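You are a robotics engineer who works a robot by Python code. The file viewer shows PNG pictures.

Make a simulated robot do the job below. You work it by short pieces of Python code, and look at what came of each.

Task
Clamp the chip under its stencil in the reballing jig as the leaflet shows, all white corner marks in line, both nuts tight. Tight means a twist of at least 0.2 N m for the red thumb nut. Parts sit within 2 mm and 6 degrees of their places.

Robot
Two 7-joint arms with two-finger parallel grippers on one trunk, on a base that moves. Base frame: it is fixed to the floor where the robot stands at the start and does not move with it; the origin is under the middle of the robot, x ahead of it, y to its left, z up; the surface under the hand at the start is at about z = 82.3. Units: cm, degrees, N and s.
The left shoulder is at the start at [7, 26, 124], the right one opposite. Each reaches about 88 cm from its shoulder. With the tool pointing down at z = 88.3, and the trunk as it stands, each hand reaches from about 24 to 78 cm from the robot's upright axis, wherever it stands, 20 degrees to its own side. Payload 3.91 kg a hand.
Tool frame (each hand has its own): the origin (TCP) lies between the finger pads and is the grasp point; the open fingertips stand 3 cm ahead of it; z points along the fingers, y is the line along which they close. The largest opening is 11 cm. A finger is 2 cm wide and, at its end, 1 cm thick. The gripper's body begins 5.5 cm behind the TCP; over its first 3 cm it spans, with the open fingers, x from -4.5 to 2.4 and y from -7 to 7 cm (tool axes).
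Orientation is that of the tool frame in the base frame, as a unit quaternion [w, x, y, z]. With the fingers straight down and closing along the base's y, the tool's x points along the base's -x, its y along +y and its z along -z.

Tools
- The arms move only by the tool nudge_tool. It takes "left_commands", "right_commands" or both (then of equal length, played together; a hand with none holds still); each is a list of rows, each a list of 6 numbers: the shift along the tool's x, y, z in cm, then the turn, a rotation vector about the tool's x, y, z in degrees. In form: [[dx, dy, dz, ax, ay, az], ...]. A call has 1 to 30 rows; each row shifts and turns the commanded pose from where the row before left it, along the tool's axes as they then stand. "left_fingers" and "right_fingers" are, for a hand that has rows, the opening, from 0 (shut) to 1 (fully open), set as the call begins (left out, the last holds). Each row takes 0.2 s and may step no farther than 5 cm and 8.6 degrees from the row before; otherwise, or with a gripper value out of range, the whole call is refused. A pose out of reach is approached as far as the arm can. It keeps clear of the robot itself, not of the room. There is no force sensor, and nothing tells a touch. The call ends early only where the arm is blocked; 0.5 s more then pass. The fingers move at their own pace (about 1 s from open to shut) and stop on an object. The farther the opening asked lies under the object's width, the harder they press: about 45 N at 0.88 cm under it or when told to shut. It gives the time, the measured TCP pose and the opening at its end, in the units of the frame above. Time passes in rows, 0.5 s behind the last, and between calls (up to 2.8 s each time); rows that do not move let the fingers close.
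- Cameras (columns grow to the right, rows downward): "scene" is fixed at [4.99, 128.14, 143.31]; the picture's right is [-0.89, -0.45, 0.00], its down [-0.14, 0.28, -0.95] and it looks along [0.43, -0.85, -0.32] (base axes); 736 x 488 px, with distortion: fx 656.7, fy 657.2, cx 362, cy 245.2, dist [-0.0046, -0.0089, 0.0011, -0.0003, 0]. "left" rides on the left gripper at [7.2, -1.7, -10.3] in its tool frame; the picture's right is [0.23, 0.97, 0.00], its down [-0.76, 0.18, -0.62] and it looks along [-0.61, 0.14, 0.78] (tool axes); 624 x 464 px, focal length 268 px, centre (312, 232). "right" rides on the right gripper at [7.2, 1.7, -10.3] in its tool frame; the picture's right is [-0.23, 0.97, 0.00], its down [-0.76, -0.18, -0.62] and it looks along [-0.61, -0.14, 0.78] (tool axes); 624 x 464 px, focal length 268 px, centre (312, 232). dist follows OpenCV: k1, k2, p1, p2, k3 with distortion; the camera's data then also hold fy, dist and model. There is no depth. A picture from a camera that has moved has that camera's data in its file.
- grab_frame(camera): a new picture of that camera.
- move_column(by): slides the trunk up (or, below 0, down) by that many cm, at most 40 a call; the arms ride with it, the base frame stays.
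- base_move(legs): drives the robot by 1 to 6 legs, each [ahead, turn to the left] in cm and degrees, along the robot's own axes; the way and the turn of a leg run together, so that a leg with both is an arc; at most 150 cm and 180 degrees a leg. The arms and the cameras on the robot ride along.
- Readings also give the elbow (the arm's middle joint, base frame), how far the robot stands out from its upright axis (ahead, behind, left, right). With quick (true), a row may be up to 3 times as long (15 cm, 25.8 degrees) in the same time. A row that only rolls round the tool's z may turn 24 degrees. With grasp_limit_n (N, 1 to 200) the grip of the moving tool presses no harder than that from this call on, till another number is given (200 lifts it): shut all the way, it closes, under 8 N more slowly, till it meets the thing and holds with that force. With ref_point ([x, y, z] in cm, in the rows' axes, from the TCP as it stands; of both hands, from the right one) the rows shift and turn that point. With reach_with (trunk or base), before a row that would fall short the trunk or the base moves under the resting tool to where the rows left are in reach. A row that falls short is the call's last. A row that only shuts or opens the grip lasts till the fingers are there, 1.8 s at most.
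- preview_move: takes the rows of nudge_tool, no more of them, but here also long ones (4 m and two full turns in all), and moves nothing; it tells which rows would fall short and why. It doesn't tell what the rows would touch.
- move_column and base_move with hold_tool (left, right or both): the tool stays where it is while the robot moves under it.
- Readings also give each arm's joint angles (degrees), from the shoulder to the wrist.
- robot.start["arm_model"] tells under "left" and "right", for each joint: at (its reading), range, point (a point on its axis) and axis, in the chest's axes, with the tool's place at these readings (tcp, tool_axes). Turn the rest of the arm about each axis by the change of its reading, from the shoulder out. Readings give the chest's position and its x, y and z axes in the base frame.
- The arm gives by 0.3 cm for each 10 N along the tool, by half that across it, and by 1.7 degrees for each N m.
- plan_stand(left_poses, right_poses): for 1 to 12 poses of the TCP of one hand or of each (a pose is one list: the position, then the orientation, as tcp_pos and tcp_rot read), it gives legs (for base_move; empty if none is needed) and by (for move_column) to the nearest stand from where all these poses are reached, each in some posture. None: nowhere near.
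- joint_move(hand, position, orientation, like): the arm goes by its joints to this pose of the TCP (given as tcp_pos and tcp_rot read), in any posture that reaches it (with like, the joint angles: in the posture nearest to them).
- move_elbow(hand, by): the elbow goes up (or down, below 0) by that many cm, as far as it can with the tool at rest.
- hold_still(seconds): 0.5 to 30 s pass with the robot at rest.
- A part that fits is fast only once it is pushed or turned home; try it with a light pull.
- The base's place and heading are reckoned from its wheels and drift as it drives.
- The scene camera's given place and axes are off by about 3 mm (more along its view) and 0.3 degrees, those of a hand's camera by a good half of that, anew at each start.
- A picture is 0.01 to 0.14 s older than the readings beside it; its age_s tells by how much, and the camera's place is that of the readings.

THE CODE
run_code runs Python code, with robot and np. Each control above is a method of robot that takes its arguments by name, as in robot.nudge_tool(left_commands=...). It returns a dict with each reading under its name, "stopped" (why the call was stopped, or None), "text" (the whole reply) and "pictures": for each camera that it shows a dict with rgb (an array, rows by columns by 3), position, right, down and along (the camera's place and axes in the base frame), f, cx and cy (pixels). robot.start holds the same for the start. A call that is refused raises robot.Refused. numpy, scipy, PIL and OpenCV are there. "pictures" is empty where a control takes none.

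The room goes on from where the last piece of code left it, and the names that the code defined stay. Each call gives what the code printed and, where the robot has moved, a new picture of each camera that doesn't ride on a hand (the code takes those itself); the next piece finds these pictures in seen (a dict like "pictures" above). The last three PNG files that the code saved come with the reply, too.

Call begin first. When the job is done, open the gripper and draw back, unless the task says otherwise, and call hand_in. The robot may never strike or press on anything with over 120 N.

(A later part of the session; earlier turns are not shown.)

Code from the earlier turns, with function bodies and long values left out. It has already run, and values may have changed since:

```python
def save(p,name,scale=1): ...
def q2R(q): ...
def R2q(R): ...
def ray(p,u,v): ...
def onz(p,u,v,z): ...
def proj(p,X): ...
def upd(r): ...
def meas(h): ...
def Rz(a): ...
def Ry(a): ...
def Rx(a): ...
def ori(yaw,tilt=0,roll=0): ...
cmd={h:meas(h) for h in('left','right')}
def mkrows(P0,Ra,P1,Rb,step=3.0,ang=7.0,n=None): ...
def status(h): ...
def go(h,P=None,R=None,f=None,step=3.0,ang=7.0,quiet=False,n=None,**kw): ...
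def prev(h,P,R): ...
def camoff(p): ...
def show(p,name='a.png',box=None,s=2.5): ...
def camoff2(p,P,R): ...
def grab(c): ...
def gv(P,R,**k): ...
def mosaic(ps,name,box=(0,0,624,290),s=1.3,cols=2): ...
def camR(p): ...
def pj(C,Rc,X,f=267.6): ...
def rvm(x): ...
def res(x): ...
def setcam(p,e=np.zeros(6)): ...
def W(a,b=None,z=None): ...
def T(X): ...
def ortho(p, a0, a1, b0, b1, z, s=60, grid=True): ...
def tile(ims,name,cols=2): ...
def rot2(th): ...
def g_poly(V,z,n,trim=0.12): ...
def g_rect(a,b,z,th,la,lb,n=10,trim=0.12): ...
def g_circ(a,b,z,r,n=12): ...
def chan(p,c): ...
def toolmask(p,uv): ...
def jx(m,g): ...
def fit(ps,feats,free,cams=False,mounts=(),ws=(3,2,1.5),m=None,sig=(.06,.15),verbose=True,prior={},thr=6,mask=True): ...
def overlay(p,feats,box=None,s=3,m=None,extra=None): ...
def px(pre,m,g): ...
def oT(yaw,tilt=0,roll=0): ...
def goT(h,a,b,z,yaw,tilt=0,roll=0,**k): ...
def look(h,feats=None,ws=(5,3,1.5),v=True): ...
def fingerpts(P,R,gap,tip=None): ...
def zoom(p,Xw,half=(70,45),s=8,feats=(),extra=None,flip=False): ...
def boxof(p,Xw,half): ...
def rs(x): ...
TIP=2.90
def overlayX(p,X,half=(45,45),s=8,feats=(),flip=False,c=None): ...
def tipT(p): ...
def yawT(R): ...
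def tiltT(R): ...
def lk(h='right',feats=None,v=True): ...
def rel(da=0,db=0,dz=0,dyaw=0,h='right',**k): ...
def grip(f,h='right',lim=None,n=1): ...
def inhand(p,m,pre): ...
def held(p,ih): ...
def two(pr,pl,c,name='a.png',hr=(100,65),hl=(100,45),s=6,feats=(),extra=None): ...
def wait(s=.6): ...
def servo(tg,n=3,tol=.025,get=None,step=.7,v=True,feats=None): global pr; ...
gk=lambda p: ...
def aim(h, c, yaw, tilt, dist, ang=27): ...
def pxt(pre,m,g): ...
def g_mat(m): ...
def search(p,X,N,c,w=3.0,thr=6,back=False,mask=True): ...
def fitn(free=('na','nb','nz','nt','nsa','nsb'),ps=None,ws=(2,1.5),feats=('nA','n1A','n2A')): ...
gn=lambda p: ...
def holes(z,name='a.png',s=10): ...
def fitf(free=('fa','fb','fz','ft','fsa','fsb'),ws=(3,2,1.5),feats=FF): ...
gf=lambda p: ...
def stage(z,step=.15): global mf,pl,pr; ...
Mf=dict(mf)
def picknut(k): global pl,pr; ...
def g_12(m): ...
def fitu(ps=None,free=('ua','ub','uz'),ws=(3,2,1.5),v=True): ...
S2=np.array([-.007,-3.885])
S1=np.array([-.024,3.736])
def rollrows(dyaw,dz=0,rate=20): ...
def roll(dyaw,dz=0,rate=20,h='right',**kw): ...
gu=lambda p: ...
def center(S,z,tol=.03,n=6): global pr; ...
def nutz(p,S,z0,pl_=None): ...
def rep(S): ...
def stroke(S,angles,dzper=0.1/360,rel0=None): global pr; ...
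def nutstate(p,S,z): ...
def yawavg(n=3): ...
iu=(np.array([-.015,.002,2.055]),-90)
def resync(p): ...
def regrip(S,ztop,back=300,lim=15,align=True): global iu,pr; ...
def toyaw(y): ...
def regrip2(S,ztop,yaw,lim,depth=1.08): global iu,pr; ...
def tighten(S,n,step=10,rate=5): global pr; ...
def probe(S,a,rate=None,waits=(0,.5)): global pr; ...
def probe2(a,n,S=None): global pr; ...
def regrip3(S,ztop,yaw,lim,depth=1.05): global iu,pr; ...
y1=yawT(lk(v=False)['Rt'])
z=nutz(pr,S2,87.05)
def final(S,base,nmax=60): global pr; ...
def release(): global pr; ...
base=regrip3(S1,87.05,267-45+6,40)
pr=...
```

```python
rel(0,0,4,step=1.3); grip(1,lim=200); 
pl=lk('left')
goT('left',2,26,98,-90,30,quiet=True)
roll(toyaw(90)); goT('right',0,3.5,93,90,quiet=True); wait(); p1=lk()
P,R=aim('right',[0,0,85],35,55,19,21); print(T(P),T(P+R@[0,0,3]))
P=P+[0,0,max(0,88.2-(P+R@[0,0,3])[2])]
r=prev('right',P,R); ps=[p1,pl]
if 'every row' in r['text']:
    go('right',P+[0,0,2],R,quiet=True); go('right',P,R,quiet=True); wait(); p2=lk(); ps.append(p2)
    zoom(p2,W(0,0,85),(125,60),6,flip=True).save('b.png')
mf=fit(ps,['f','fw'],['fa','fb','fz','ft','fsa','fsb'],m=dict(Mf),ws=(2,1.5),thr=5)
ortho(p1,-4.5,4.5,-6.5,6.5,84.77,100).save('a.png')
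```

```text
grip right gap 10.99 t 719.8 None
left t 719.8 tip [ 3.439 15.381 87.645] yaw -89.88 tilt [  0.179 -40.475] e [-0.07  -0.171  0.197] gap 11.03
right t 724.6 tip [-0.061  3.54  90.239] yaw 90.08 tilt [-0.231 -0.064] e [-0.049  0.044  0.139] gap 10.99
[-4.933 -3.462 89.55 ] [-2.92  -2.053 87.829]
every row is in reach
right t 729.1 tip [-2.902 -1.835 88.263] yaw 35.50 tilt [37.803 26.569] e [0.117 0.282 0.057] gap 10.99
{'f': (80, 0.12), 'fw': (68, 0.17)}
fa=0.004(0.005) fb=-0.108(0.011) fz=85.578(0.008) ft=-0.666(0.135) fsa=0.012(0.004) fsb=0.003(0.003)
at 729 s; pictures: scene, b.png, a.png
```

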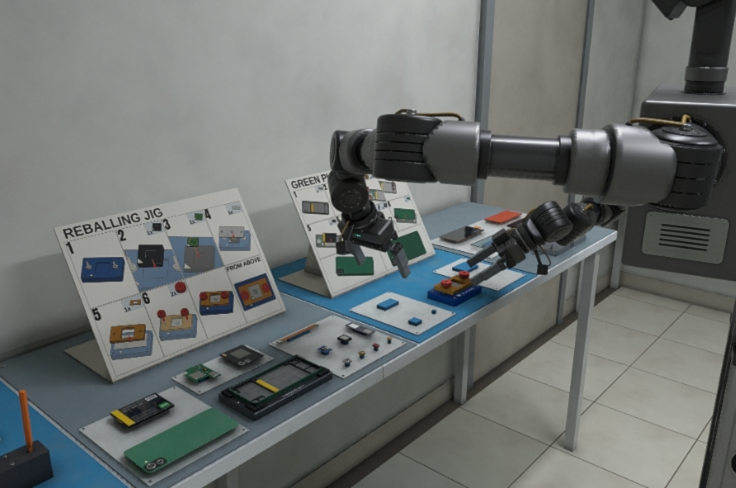

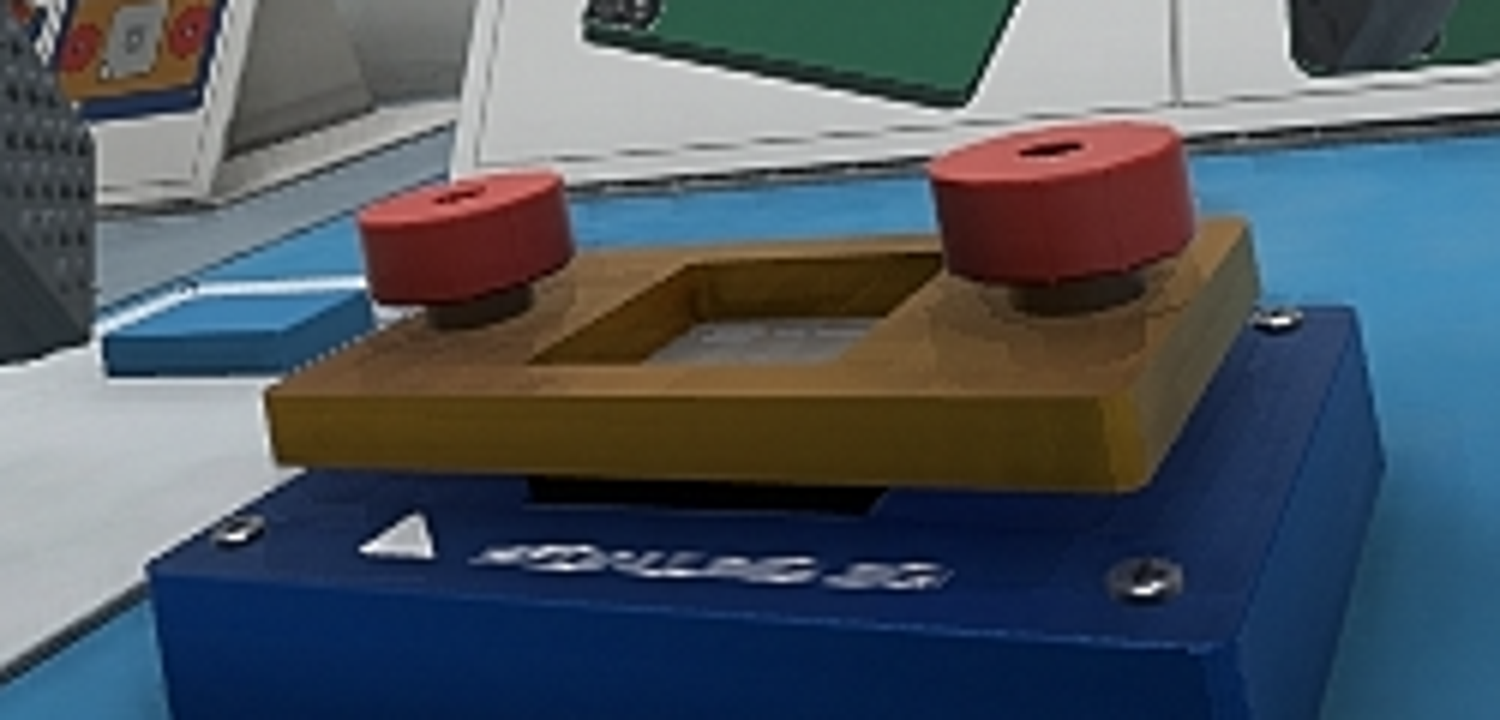

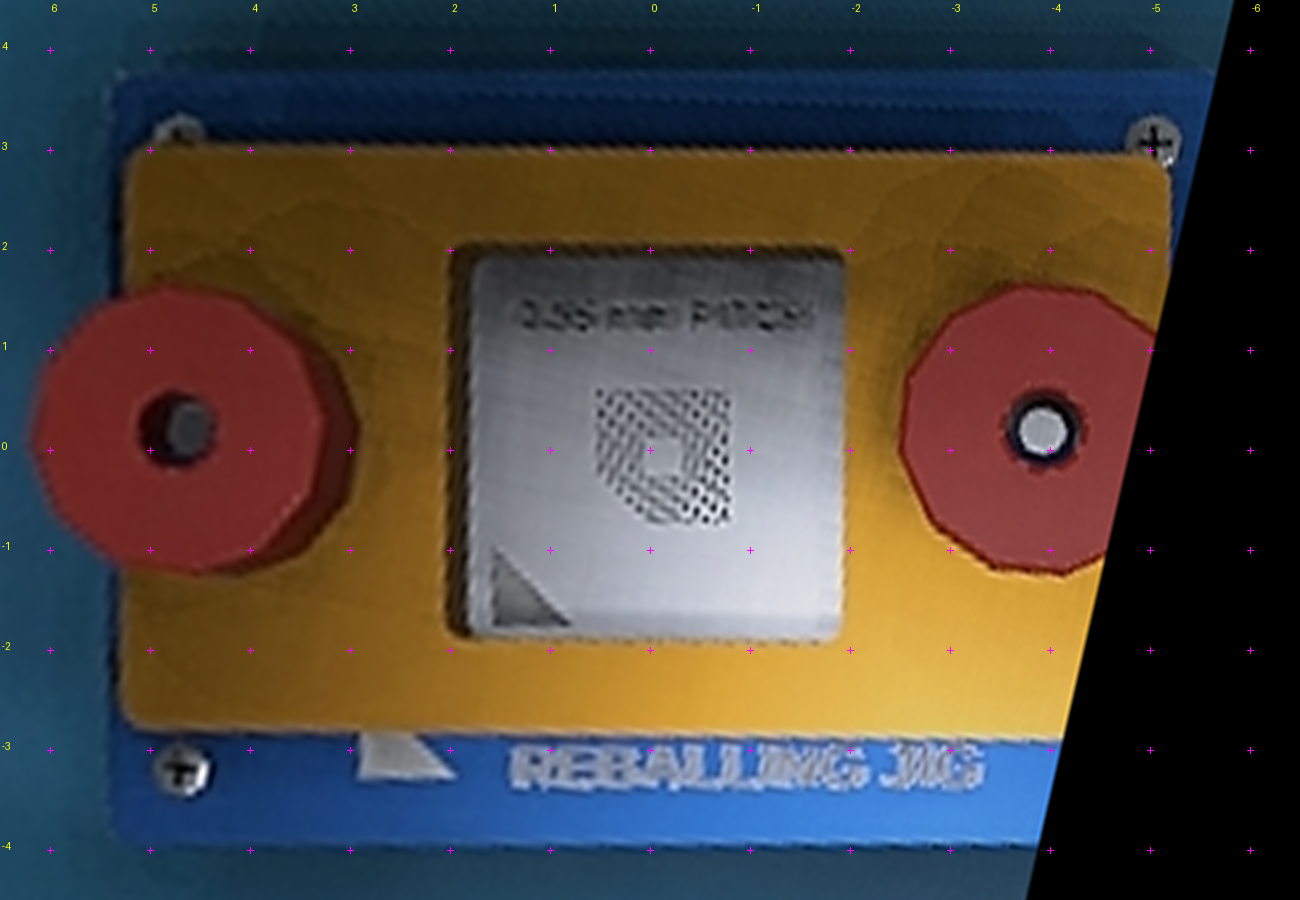

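```python
go('right',cmd['right'][0]+[0,0,7],quiet=True)
goT('right',-3,-16,106,60)
goT('left',-3,34,106,-70)
wait(1)
```

```text
right t 733.3 pos [ 45.29 -26.59 106.31] err [0.576 0.526 0.31 ] rot err(base) [-0.94   1.345  1.329] gap 10.99 j [125.4, 34.9, -124.9, 121.4, -65.5, 19.0, 124.2] stopped None
left t 735.0 pos [ 57.24  21.44 106.18] err [0.176 0.105 0.18 ] rot err(base) [-0.077 -0.085 -0.109] gap 11.03 j [114.6, 22.9, -117.6, 90.7, -72.0, 22.3, 71.6] stopped None
at 736 s; pictures: scene
```

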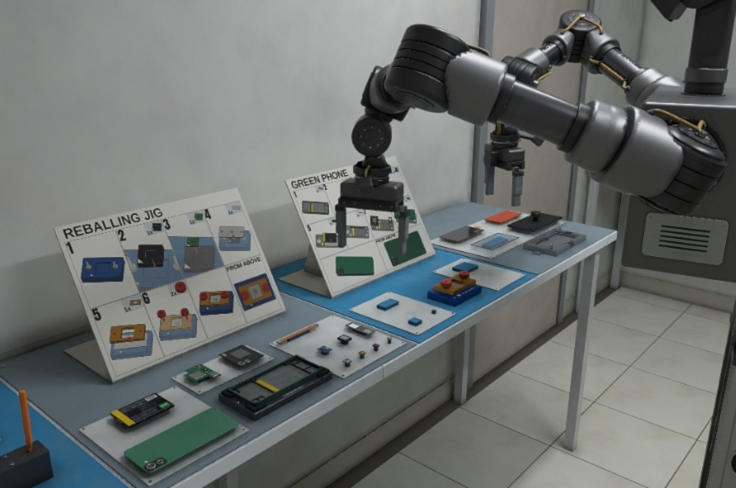

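Request:
hand_in()

```text
Handed in.
```

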